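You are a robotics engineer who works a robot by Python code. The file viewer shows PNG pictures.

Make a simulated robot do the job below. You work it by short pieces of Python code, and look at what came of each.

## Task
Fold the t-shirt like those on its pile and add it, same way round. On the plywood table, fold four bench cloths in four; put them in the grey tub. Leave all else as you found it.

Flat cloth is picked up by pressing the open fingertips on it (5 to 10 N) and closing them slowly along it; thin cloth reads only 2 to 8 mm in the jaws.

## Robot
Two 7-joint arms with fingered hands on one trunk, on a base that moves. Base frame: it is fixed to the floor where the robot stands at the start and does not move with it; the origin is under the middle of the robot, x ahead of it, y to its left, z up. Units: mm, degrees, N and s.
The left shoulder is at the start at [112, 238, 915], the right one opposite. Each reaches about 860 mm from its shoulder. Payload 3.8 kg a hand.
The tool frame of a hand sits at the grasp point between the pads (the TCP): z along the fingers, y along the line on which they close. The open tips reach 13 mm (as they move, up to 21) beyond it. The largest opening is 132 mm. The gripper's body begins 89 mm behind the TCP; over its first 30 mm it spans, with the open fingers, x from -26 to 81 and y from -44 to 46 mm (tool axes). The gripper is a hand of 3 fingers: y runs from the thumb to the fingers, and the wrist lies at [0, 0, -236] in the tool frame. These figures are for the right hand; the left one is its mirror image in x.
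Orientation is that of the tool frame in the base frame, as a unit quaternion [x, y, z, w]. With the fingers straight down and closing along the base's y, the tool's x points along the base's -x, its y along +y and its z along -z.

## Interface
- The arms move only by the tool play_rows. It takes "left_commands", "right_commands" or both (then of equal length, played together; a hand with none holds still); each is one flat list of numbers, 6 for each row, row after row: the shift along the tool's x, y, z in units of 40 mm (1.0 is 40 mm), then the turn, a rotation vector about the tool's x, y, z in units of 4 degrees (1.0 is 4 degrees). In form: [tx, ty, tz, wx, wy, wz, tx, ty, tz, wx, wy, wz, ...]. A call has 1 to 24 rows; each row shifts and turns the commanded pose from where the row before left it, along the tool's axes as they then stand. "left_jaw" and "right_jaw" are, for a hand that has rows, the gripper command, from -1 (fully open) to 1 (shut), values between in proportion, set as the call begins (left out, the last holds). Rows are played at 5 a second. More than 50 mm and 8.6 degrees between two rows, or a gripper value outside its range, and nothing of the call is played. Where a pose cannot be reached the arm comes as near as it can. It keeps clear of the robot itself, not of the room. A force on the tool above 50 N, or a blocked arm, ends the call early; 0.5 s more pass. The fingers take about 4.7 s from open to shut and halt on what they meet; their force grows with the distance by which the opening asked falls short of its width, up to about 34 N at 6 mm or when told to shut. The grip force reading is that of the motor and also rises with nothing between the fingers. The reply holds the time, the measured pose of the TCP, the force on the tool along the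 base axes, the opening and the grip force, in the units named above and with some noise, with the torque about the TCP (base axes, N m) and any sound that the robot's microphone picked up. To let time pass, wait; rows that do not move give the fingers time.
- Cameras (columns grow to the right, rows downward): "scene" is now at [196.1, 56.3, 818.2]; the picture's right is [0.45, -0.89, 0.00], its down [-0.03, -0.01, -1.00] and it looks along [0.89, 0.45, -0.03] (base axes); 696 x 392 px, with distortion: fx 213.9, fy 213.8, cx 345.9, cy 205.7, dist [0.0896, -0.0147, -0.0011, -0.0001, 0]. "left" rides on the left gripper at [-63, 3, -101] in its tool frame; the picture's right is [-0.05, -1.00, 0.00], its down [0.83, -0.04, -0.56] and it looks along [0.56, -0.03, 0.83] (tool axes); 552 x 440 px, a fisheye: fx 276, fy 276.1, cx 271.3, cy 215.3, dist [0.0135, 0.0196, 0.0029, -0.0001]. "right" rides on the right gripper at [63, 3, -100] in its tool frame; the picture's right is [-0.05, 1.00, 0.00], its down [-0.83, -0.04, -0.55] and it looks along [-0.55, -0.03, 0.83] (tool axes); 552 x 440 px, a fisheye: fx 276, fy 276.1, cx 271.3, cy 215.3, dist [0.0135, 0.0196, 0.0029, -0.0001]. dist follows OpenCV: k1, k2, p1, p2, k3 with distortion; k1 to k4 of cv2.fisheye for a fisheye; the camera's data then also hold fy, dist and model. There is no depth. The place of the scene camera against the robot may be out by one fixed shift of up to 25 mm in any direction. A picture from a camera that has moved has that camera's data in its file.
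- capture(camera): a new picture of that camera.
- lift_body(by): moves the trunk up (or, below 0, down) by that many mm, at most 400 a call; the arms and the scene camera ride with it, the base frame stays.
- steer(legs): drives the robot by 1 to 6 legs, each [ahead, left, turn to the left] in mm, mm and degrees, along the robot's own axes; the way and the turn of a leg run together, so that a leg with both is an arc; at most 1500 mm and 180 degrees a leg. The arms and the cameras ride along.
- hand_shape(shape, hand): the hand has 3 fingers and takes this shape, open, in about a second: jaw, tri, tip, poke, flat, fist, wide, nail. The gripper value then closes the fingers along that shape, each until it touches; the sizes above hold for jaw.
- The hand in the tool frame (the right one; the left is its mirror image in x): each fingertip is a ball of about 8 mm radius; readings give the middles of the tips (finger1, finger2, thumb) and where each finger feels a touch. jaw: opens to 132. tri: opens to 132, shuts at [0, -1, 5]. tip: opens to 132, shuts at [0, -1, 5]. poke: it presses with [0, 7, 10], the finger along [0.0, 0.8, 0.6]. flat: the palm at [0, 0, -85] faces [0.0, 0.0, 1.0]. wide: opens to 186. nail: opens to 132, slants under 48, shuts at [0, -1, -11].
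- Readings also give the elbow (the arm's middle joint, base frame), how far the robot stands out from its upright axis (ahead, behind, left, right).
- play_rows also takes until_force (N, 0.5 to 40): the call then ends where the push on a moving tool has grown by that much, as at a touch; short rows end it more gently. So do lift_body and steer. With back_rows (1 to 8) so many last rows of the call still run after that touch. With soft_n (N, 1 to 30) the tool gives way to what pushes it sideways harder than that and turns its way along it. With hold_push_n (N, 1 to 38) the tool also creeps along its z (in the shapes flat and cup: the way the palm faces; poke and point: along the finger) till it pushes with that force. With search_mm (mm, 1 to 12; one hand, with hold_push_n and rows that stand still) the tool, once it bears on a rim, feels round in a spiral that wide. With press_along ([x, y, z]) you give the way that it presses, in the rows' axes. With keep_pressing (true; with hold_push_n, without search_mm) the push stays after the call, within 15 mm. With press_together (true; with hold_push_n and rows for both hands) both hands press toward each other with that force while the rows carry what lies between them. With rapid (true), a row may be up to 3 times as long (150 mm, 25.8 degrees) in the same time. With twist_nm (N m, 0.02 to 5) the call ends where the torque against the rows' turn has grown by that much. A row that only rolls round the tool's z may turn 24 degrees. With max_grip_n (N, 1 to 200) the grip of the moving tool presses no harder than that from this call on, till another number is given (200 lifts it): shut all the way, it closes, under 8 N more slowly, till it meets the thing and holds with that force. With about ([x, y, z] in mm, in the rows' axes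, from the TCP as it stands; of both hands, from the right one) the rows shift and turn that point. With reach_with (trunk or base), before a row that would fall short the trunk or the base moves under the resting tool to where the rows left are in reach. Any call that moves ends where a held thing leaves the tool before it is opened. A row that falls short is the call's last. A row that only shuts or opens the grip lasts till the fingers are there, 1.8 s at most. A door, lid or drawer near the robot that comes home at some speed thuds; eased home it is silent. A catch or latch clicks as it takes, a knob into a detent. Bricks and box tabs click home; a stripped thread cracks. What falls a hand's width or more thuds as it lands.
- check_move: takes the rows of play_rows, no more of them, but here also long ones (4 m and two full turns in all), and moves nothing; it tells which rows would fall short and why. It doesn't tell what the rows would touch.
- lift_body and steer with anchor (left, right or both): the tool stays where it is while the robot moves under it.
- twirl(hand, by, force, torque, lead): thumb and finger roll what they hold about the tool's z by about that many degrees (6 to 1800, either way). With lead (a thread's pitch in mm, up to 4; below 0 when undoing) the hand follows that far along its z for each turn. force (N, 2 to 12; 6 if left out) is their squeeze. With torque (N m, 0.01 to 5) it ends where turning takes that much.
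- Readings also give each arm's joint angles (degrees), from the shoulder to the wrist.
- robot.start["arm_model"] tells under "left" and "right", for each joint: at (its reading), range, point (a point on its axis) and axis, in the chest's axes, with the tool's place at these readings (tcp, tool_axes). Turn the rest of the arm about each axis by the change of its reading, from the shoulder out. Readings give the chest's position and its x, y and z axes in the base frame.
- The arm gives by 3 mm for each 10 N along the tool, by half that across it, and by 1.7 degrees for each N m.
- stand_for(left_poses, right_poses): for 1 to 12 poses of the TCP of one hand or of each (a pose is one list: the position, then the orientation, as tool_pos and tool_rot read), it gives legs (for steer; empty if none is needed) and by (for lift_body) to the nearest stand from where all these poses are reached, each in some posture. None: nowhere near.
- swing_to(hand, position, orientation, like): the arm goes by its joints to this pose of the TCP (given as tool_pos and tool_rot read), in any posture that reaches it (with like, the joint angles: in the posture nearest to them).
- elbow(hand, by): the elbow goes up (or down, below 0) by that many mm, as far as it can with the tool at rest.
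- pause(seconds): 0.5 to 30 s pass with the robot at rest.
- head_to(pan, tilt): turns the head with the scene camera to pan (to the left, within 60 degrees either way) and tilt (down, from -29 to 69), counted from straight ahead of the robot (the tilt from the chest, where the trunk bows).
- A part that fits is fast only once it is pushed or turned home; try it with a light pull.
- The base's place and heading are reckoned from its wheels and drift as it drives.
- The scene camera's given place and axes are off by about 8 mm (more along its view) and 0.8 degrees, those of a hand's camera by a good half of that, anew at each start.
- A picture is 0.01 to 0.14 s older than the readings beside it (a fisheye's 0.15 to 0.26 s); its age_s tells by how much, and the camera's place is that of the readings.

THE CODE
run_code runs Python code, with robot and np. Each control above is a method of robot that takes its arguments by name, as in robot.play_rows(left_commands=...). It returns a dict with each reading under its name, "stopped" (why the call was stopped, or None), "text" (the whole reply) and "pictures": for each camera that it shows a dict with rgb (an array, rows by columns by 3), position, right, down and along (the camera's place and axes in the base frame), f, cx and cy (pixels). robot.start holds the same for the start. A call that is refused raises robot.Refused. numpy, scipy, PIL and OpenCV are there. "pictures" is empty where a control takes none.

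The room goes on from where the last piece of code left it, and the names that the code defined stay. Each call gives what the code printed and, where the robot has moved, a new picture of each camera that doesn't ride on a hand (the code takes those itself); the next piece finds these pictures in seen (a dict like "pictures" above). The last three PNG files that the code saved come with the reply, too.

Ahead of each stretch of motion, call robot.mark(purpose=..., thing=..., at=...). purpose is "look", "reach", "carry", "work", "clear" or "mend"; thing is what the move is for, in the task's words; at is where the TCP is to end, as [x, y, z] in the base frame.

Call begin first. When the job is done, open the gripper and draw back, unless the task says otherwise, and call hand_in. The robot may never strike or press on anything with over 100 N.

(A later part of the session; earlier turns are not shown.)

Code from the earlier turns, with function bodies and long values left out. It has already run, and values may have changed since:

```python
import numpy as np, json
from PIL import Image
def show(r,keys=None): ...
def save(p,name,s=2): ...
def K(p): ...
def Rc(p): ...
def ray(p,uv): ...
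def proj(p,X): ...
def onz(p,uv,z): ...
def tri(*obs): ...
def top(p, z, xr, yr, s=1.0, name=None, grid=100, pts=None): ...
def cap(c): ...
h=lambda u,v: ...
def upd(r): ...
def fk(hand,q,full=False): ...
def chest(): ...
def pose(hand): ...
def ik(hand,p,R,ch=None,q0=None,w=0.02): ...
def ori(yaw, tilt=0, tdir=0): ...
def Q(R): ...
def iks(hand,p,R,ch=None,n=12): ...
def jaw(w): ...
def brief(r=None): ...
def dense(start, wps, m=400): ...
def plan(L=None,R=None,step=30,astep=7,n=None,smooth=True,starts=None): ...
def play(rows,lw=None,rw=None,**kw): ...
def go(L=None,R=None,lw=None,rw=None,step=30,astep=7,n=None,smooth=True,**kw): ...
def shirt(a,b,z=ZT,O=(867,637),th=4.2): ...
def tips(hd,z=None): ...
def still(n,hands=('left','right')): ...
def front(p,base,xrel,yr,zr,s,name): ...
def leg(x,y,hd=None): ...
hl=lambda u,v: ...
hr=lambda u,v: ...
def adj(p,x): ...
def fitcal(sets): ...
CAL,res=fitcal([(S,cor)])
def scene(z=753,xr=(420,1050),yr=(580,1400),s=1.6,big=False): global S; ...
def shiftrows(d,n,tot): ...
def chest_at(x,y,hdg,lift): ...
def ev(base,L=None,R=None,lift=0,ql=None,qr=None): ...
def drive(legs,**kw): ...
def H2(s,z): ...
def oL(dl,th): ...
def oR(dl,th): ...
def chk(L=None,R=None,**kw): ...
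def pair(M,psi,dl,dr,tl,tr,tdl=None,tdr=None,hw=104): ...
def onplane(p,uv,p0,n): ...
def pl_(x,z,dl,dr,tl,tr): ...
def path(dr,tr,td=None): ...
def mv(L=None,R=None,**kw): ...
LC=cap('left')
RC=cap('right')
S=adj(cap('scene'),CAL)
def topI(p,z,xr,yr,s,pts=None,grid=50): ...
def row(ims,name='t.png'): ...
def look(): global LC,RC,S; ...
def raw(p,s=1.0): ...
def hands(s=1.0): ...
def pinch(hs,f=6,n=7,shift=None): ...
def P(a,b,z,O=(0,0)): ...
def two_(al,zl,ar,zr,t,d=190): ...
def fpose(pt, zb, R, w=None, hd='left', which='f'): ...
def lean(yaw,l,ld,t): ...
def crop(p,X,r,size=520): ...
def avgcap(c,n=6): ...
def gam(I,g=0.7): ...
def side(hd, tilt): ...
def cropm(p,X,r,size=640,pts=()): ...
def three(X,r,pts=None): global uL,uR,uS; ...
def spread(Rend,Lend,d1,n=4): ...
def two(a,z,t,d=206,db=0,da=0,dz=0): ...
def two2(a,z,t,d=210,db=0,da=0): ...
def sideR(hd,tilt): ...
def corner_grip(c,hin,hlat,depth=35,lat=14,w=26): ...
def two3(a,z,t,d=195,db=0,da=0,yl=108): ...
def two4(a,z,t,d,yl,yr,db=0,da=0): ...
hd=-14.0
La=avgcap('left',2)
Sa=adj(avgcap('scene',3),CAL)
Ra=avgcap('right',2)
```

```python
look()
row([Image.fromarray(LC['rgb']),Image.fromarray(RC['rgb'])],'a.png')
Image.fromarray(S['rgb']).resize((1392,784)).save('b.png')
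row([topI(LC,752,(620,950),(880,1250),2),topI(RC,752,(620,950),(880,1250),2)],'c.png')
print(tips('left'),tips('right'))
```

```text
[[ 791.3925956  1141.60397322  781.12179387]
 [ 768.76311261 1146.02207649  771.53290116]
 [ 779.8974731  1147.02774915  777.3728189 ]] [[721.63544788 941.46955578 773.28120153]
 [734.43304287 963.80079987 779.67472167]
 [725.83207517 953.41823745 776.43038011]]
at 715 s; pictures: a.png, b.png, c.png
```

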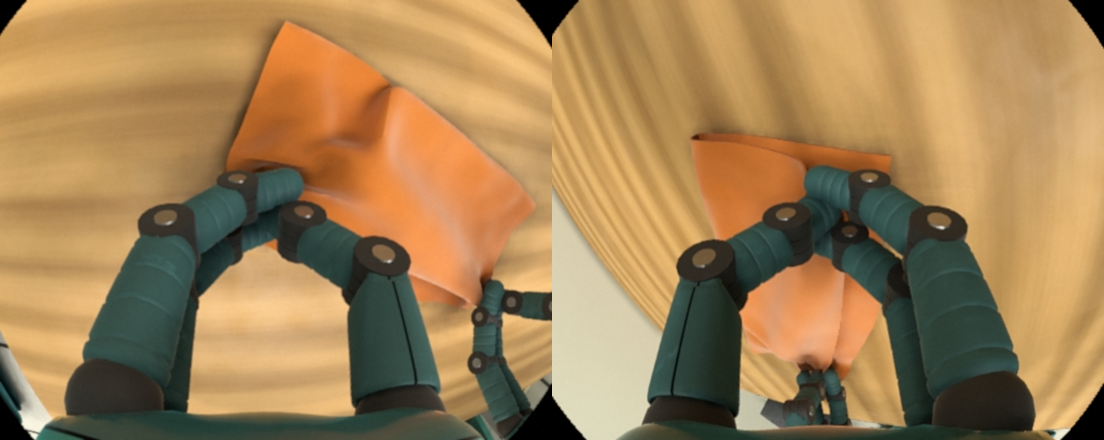

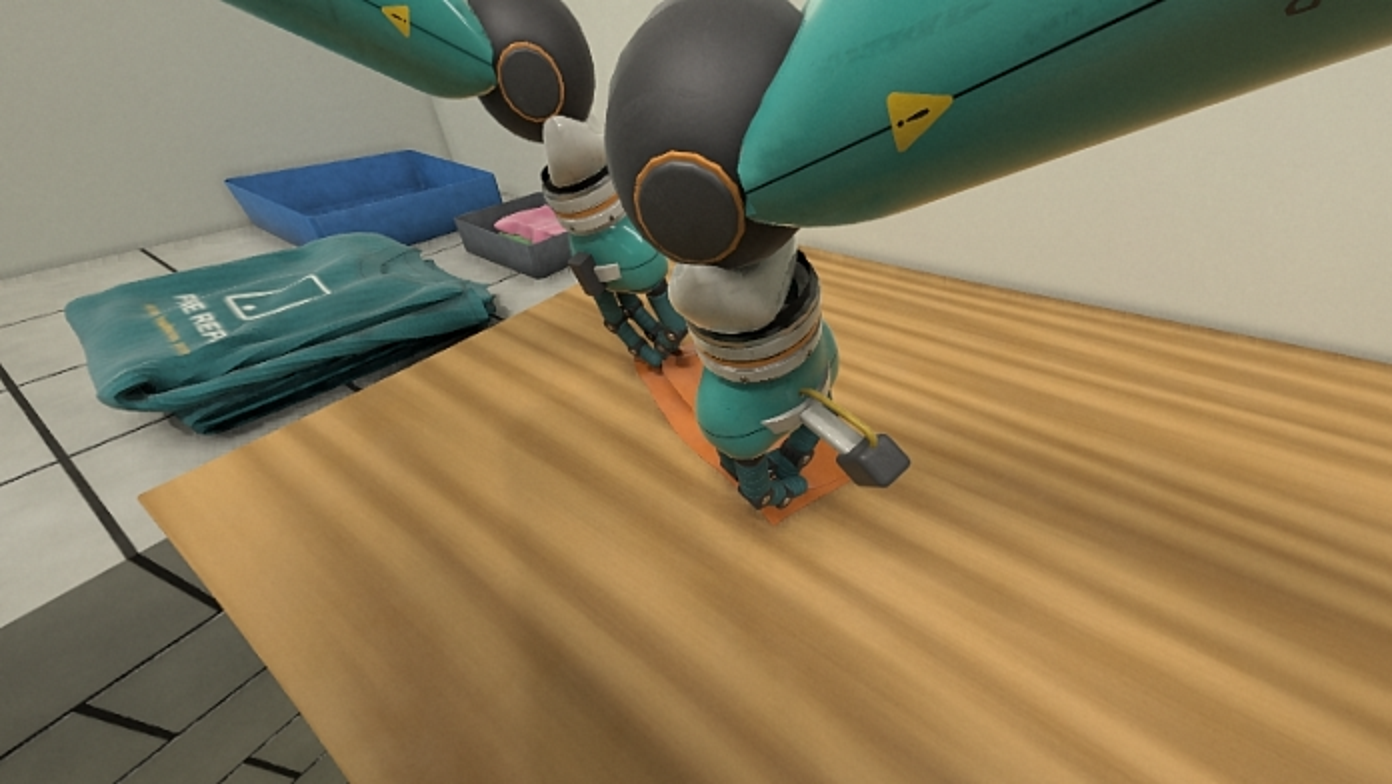

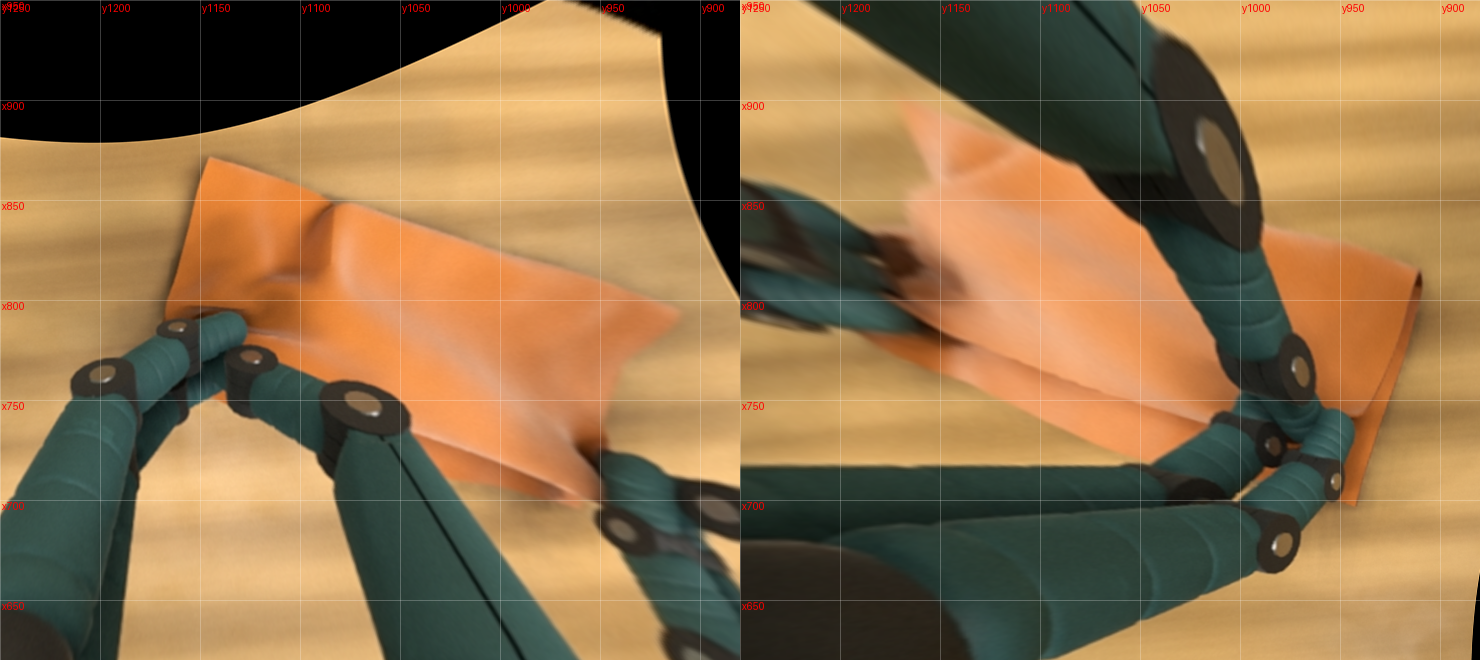

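```python
hd=-15
n_=np.array([np.cos(np.radians(hd)),np.sin(np.radians(hd)),0]); e=np.array([-n_[1],n_[0],0])
robot.mark(purpose='clear',thing='orange bench cloth',at=[773,1148,823])
r=play(shiftrows({'left':-6*n_,'right':-6*n_},5,5),lw=30,rw=30); brief()
look()
row([Image.fromarray(LC['rgb']),Image.fromarray(RC['rgb'])],'a.png')
row([topI(LC,752,(620,950),(880,1250),2),topI(RC,752,(620,950),(880,1250),2)],'c.png')
```

```text
t 716.1 stopped None base [323.5, 783.9, 11.4] trunk [-481.0, 0.0]
  left [773.1, 1147.7, 778.4] F [0.2, 0.7, 0.8] w 31.0 g 0.0 q [66, 64, -82, 93, -108, 48, -47]
  right [718.9, 954.2, 777.5] F [-0.4, -0.6, 0.3] w 31.0 g 0.1 q [92, 5, -101, 77, -111, 73, 124]
  left_touch [[-10.7, 21.9, 15.0], [11.8, 21.0, 15.1], None]
  right_touch [[9.8, 2.1, 15.2], None, None]
at 716 s; pictures: scene, a.png, c.png
```

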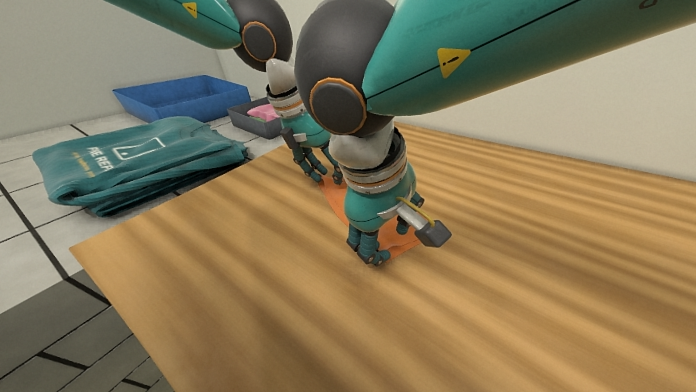

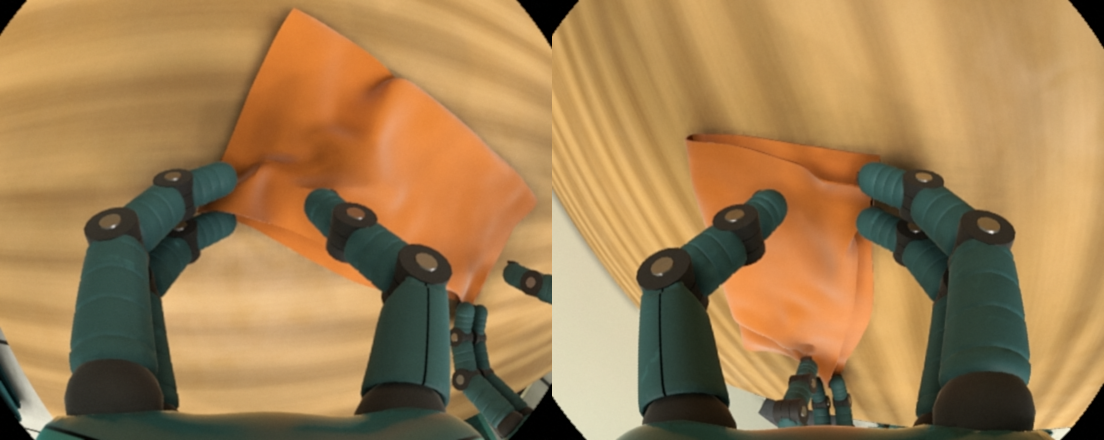

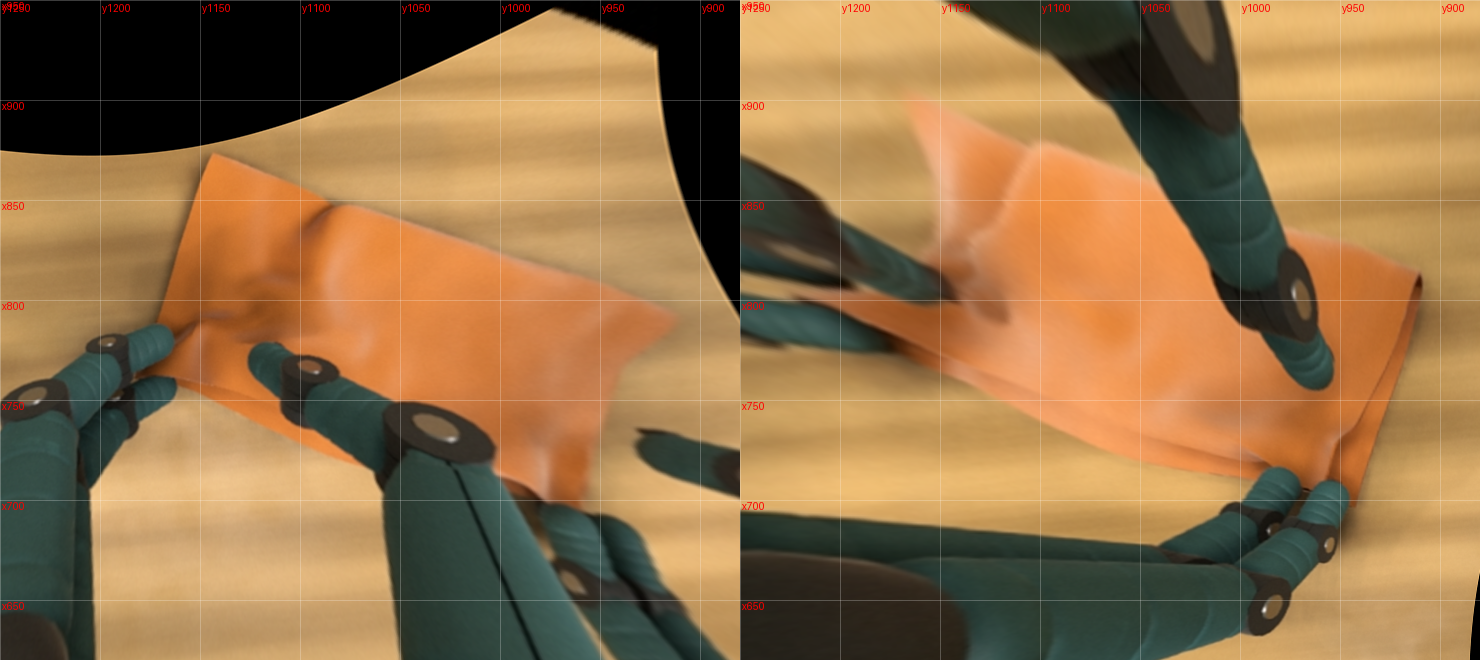

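```python
r=play(shiftrows({'left':np.array([0,0,40.])+4*e,'right':np.array([0,0,40.])-3*n_},4,4),lw=44,rw=44); brief()
look()
row([Image.fromarray(LC['rgb']),Image.fromarray(RC['rgb'])],'a.png')
row([topI(LC,752,(620,950),(880,1250),2),topI(RC,752,(620,950),(880,1250),2)],'c.png')
```

```text
t 717.3 stopped None base [323.5, 783.9, 11.4] trunk [-481.0, 0.0]
  left [774.1, 1151.8, 818.4] F [0.4, 0.6, 0.5] w 43.9 g 0.1 q [70, 67, -82, 97, -104, 51, -48]
  right [714.9, 954.6, 817.9] F [-0.5, -0.6, 0.2] w 43.9 g 0.0 q [96, 7, -98, 82, -109, 76, 125]
  left_touch [[-10.7, 21.9, 15.0], [11.8, 21.0, 15.1], None]
  right_touch [[9.8, 2.1, 15.2], None, None]
at 717 s; pictures: scene, a.png, c.png
```

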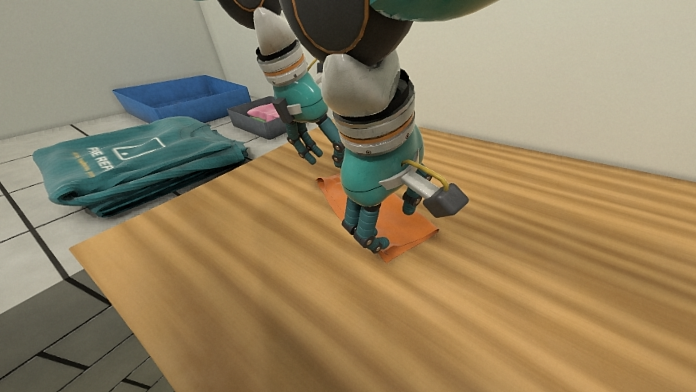

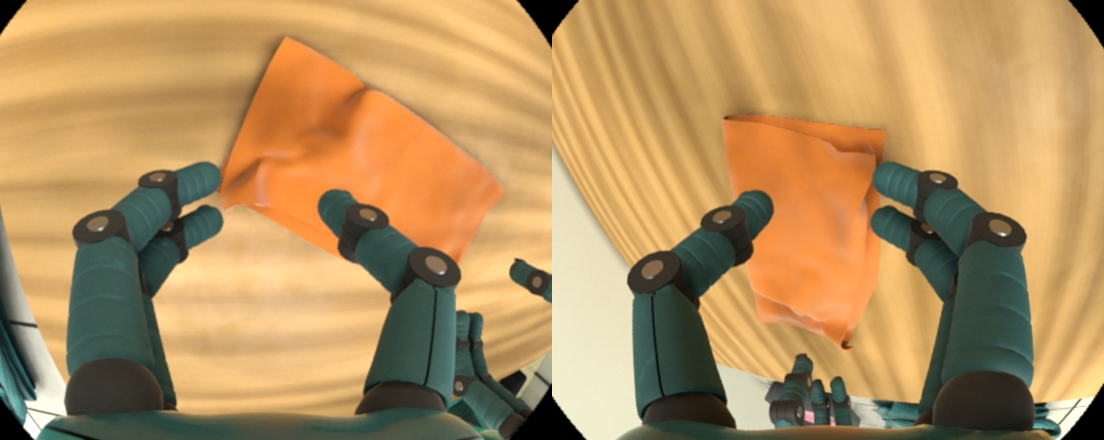

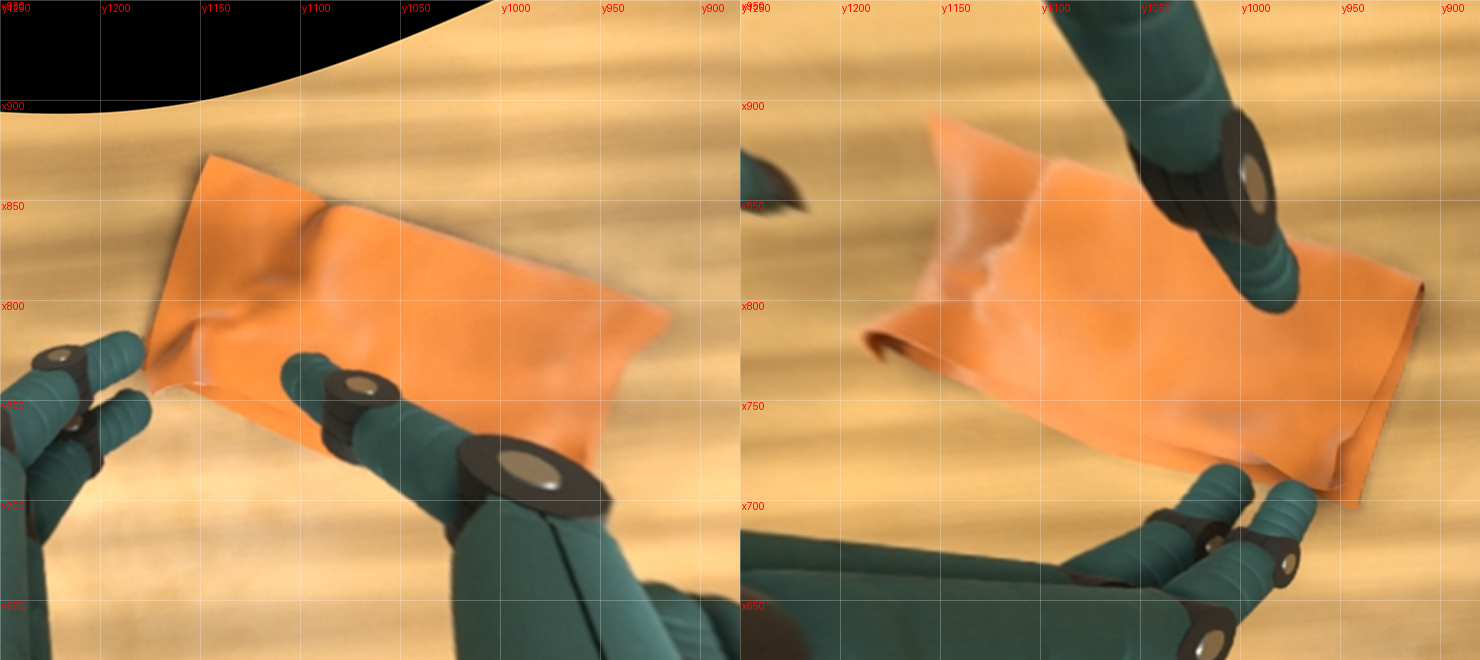

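```python
La=avgcap('left',8); Ra=avgcap('right',8); Sa=adj(avgcap('scene',8),CAL)
def cr(p,box,s): 
    I=Image.fromarray(p['rgb']).crop(box); return I.resize((I.width*s,I.height*s),Image.BICUBIC)
cr(La,(200,20,520,270),4).save('a.png')
cr(Ra,(150,100,350,370),4).save('b.png')
cr(Sa,(300,150,460,270),7).save('c.png')
```

```text
at 717 s; pictures: a.png, b.png, c.png
```

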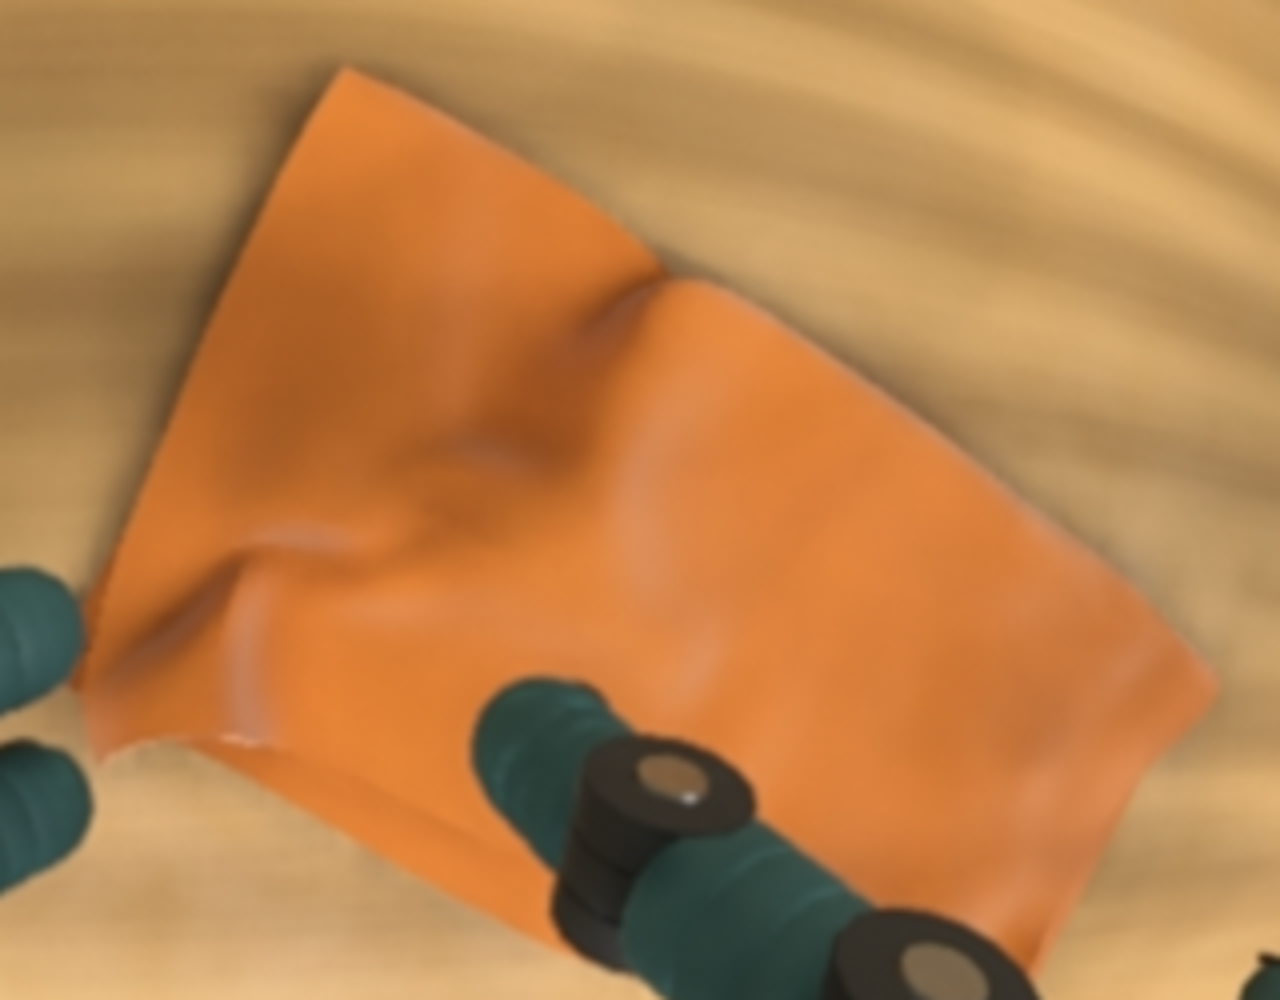

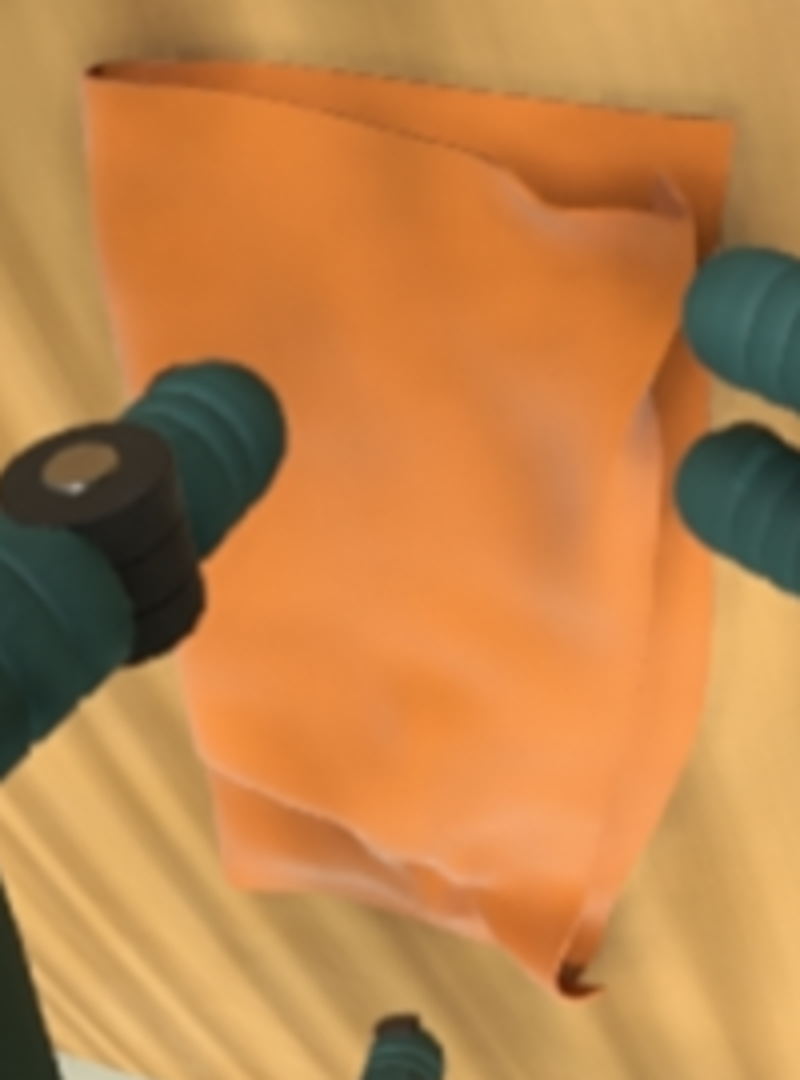

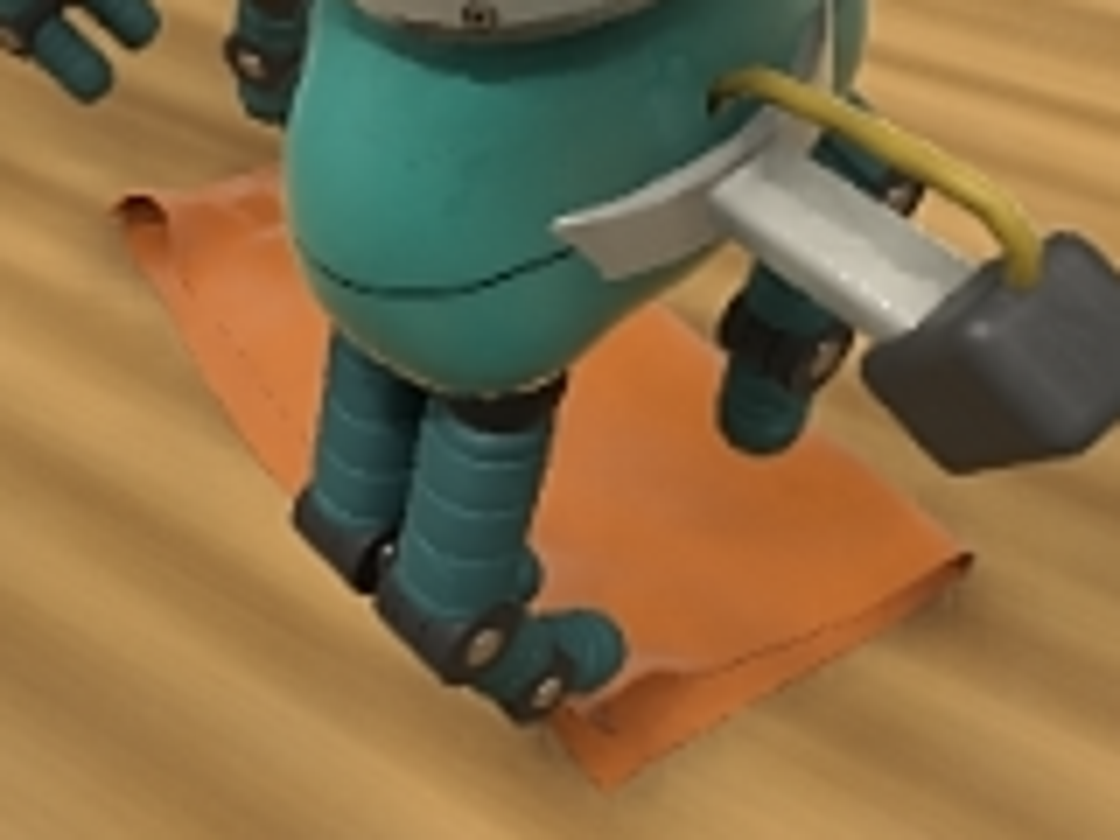

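```python
hd=-14.7
n_=np.array([np.cos(np.radians(hd)),np.sin(np.radians(hd)),0]); e=np.array([-n_[1],n_[0],0])
mid=np.array([782,1043,0.])
Lw=[(mid+3*e+[0,0,826],ori(90+hd))]
for yaw in (100,120,140,166):
    Rw=[(np.array([790,720,900.]),ori(yaw,15,0))]
    print(yaw,chk(Lw,Rw))
```

```text
10 rows: every row is in reach
100 True
9 rows: every row is in reach
120 True
9 rows: every row is in reach
140 True
9 rows: every row is in reach
166 True
at 717 s; pictures: scene
```

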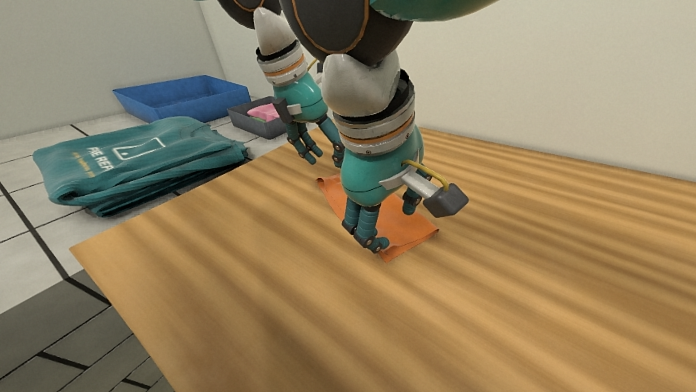

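```python
robot.mark(purpose='reach',thing='orange bench cloth',at=[float(x) for x in mid+3*e+[0,0,766]])
mv(Lw,[(np.array([790,700,900.]),ori(120,15,0))],lw=50,rw=60)
look()
La=avgcap('left',6)
row([Image.fromarray(La['rgb']).resize((828,660)),topI(La,752,(620,950),(880,1250),2,pts=list(tips('left'))+[mid])],'a.png')
```

```text
10 rows: every row is in reach
t 719.8 stopped None base [323.5, 783.9, 11.4] trunk [-481.0, 0.0]
  left [782.7, 1046.3, 825.0] F [0.1, 0.6, 0.6] w 49.4 g 0.2 q [80, 47, -84, 84, -94, 72, -62]
  right [789.6, 700.4, 901.2] F [-0.8, -0.3, 0.3] w 59.2 g 0.0 q [92, 60, -93, 118, -108, 70, 154]
  left_touch [[-10.7, 21.9, 15.0], [11.8, 21.0, 15.1], None]
  right_touch [[9.8, 2.1, 15.2], None, None]
at 720 s; pictures: scene, a.png
```

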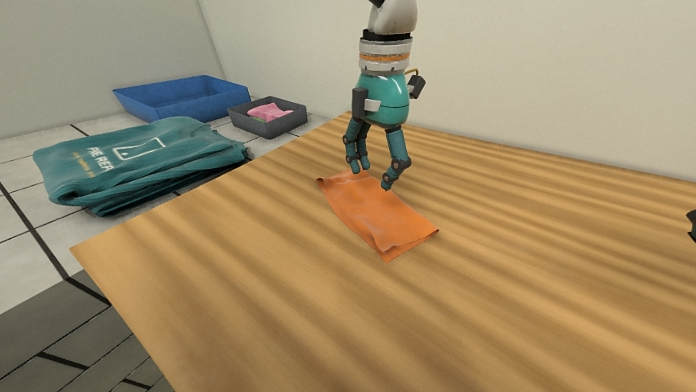

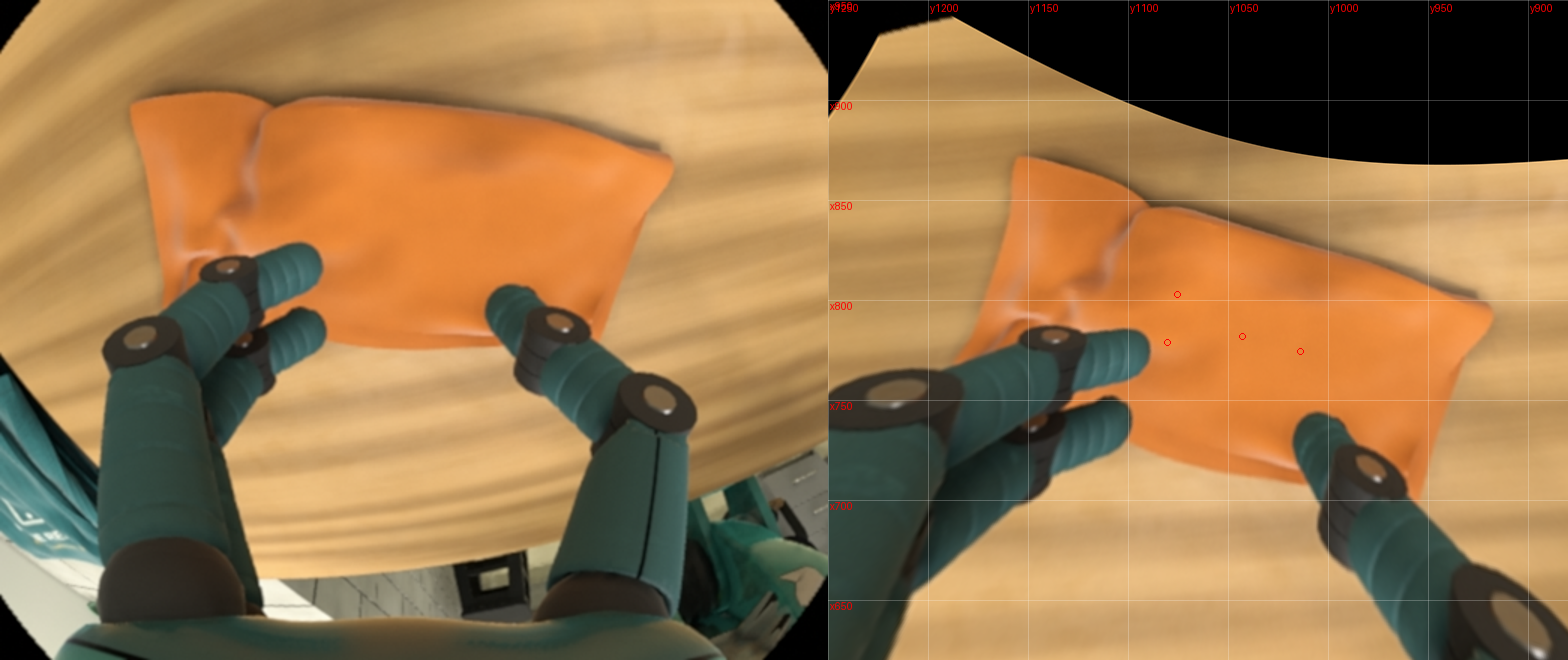

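```python
mid=np.array([785,1054,0.])
robot.mark(purpose='reach',thing='orange bench cloth',at=[785,1054,764])
mv([(mid+[0,0,770],ori(90+hd))],None,step=22)
pinch(('left',),f=7,n=9)
look()
row([Image.fromarray(LC['rgb']).resize((828,660))],'a.png')
```

```text
3 rows: every row is in reach
t 721.0 stopped None base [323.5, 783.9, 11.4] trunk [-481.0, 0.0]
  left [785.3, 1053.6, 770.9] F [-0.1, 0.3, 0.5] w 49.4 g 0.0 q [76, 43, -86, 77, -96, 68, -66]
  right [789.5, 700.1, 901.4] F [-0.7, -0.5, 0.2] w 59.2 g 0.0 q [92, 60, -93, 118, -108, 70, 154]
  left_touch [[-10.7, 21.9, 15.0], [11.8, 21.0, 15.1], None]
  right_touch [[9.8, 2.1, 15.2], None, None]
touch [('left', 763.7, 8.5)]
t 727.2 stopped None base [323.5, 783.9, 11.4] trunk [-481.0, 0.0]
  left [785.8, 1054.4, 762.9] F [-0.9, 1.1, 7.2] w 0.0 g 33.8 q [75, 42, -86, 76, -97, 67, -66]
  right [789.1, 700.0, 901.3] F [-0.7, -0.6, 0.5] w 59.2 g 0.2 q [92, 60, -93, 118, -108, 70, 154]
  left_touch [[-10.7, 21.9, 15.0], [11.8, 21.0, 15.1], None]
  right_touch [[9.8, 2.1, 15.2], None, None]
at 727 s; pictures: scene, a.png
```

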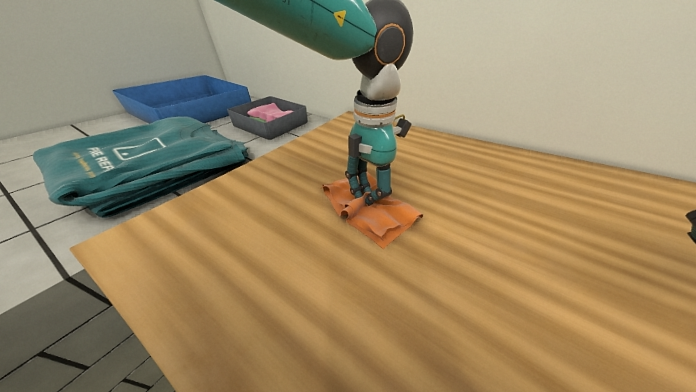

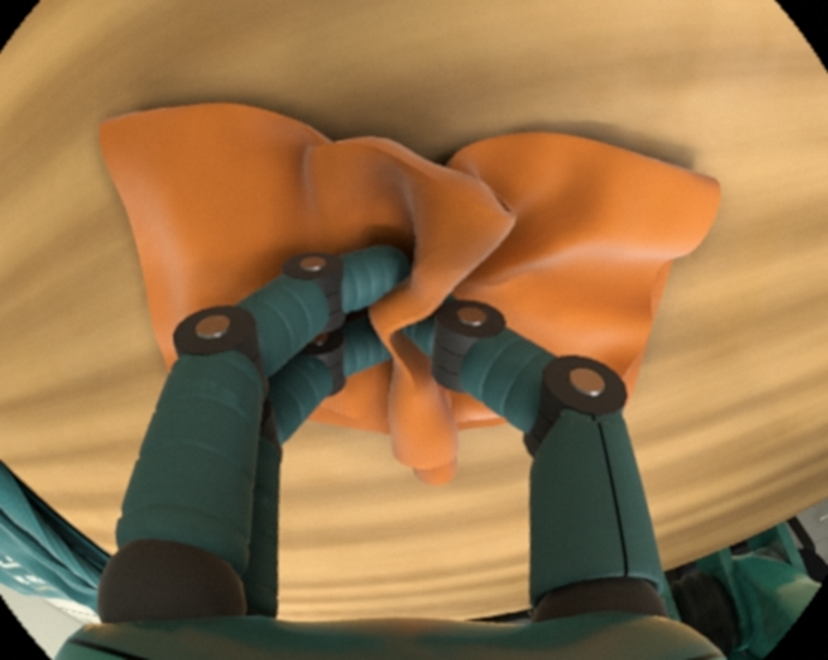

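```python
bh=11.4; f_=np.array([np.cos(np.radians(bh)),np.sin(np.radians(bh)),0]); l_=np.array([-f_[1],f_[0],0]); B=np.array([323.5,783.9,0])
P3=B+555*f_+210*l_
W=[(np.array([786,1056,845.]),ori(80,0,bh)),(np.array([803,1075,895.]),ori(130,18,bh)),(P3+[0,0,892],ori(180+bh,40,bh))]
robot.mark(purpose='work',thing='orange bench cloth',at=[float(x) for x in P3+[0,0,892]])
mv(W,None,step=24,astep=6.5)
look()
Sa=adj(avgcap('scene',4),CAL)
row([Image.fromarray(LC['rgb']).resize((828,660)),cr(Sa,(260,70,440,250),4)],'a.png')
```

```text
22 rows: every row is in reach
t 732.0 stopped None base [323.5, 783.9, 11.4] trunk [-482.0, 0.0]
  left [825.7, 1099.8, 888.4] F [0.2, 0.7, 0.5] w 0.0 g 33.6 q [64, 60, -69, 110, -143, 66, 75]
  right [789.6, 700.1, 901.0] F [-0.4, -0.9, 0.1] w 59.2 g 0.0 q [92, 60, -93, 118, -108, 70, 154]
  left_touch [[-10.7, 21.9, 15.0], [11.8, 21.0, 15.1], None]
  right_touch [[9.8, 2.1, 15.2], None, None]
at 733 s; pictures: scene, a.png
```

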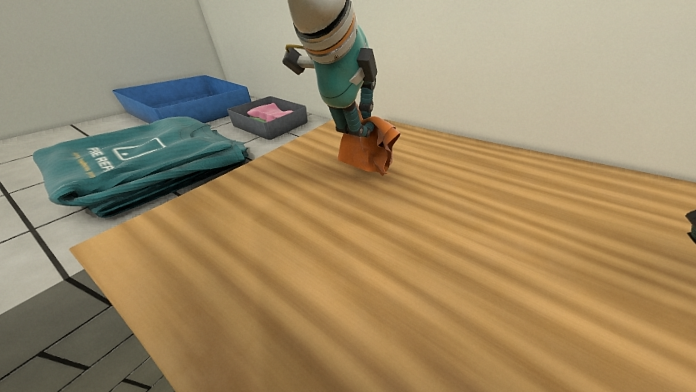

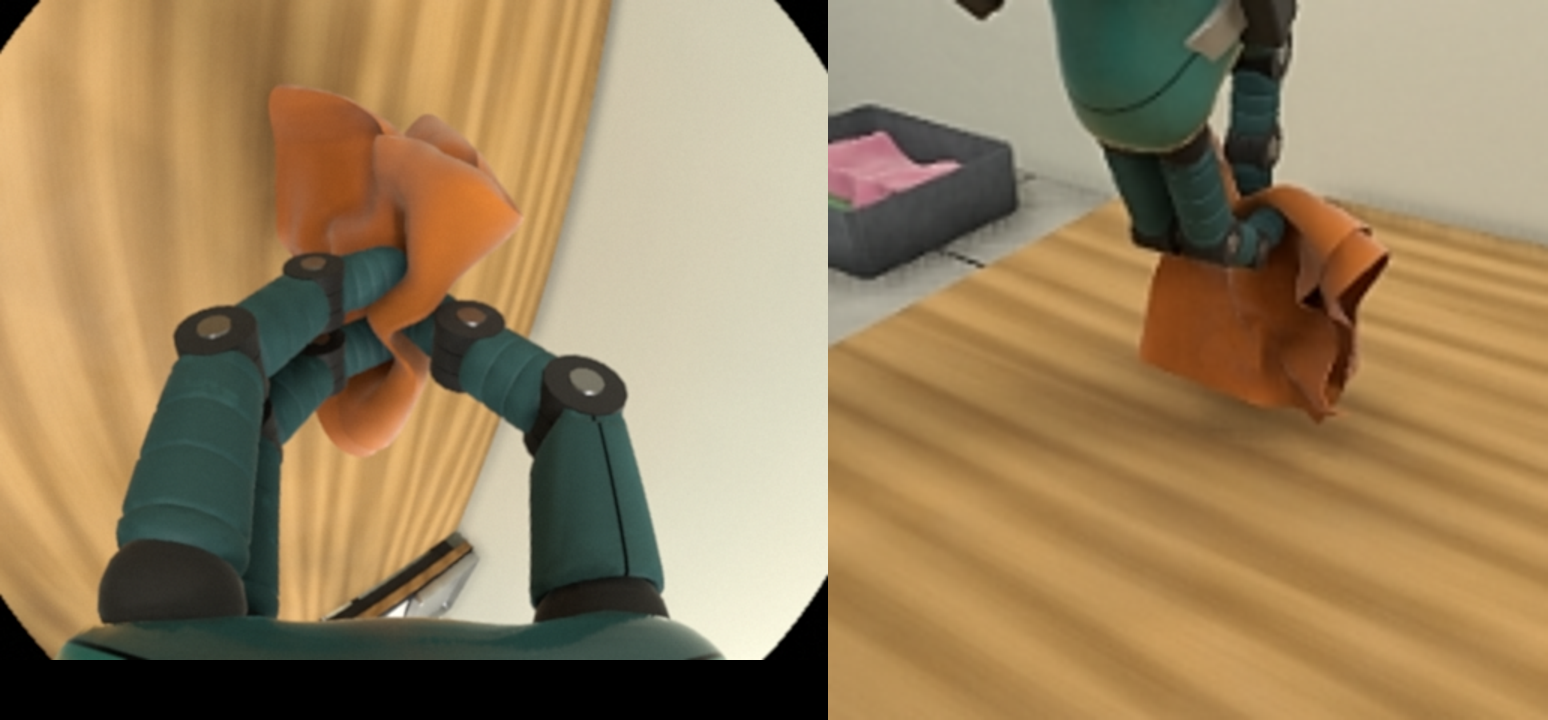

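```python
W=[(P3-30*f_+[0,0,856],ori(180+bh,44,bh)),(P3-85*f_+[0,0,816],ori(180+bh,38,bh)),(P3-145*f_+[0,0,784],ori(180+bh,26,bh))]
robot.mark(purpose='work',thing='orange bench cloth',at=[float(x) for x in W[-1][0]])
mv(W,None,step=16,astep=5)
look()
Sa=adj(avgcap('scene',4),CAL)
row([Image.fromarray(LC['rgb']).resize((828,660)),cr(Sa,(240,130,420,310),4)],'a.png')
```

```text
12 rows: every row is in reach
t 735.9 stopped None base [323.5, 783.9, 11.4] trunk [-482.0, 0.0]
  left [684.1, 1070.1, 783.9] F [0.5, 0.7, 0.8] w 0.0 g 33.7 q [52, 62, -74, 124, -147, 71, 83]
  right [789.5, 700.1, 901.2] F [-0.3, -0.6, -0.1] w 59.2 g 0.2 q [92, 60, -93, 119, -108, 70, 154]
  left_touch [[-10.7, 21.9, 15.0], [11.8, 21.0, 15.1], None]
  right_touch [[9.8, 2.1, 15.2], None, None]
at 736 s; pictures: scene, a.png
```

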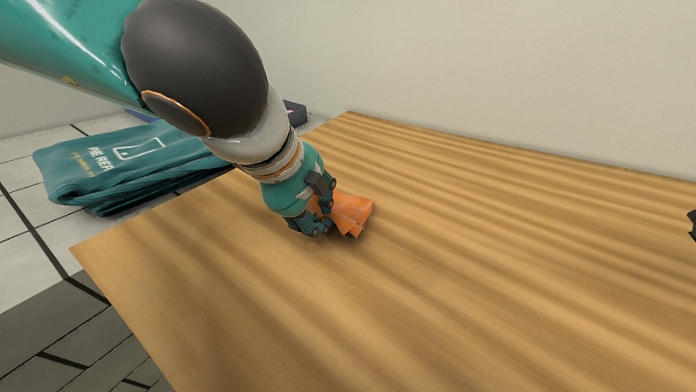

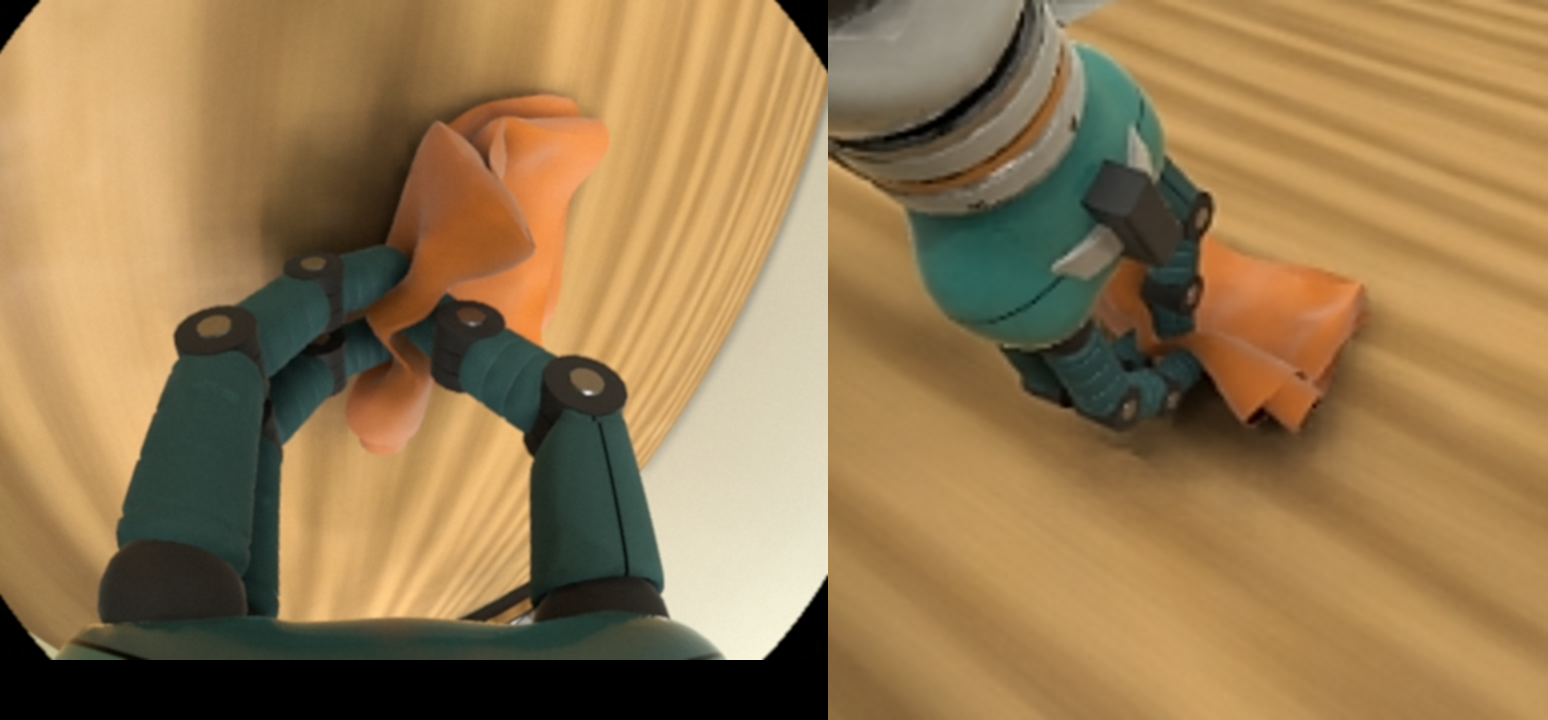

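```python
p0=pose('left')[0]
robot.mark(purpose='clear',thing='orange bench cloth',at=[float(x) for x in p0-10*f_+[0,0,38]])
r=play(shiftrows({'left':-20*f_},6,6),lw=34); brief()
LC=cap('left'); a=Image.fromarray(LC['rgb'])
p1=pose('left')[0]
mv([(p1-8*f_+[0,0,16],ori(180+bh,18,bh)),(p1+12*f_+[0,0,40],ori(180+bh,0,bh))],None,step=18,astep=6)
La=avgcap('left',6); Sa=adj(avgcap('scene',4),CAL)
row([a,Image.fromarray(La['rgb']),cr(Sa,(270,160,400,270),4)],'a.png')
row([topI(La,756,(600,850),(960,1210),3,pts=list(tips('left'))),topI(Sa,756,(600,850),(960,1210),3)],'b.png')
```

```text
t 737.4 stopped None base [323.5, 783.9, 11.4] trunk [-482.0, 0.0]
  left [664.4, 1066.6, 784.1] F [0.2, 0.7, 0.6] w 34.3 g 0.0 q [51, 63, -75, 127, -150, 72, 86]
  right [789.5, 700.1, 901.3] F [-0.4, -0.5, 0.0] w 59.2 g 0.0 q [92, 60, -93, 119, -108, 70, 154]
  left_touch [[-10.7, 21.9, 15.0], [11.8, 21.0, 15.1], None]
  right_touch [[9.8, 2.1, 15.2], None, None]
5 rows: every row is in reach
t 739.2 stopped None base [323.5, 783.9, 11.4] trunk [-482.0, 0.0]
  left [676.3, 1068.8, 824.2] F [-0.2, 0.6, 0.3] w 34.2 g 0.0 q [64, 60, -70, 110, -106, 80, 64]
  right [789.6, 700.1, 901.1] F [-0.6, -0.3, 0.2] w 59.2 g 0.1 q [92, 60, -93, 119, -108, 70, 154]
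  left_touch [[-10.7, 21.9, 15.0], [11.8, 21.0, 15.1], None]
  right_touch [[9.8, 2.1, 15.2], None, None]
at 739 s; pictures: scene, a.png, b.png
```

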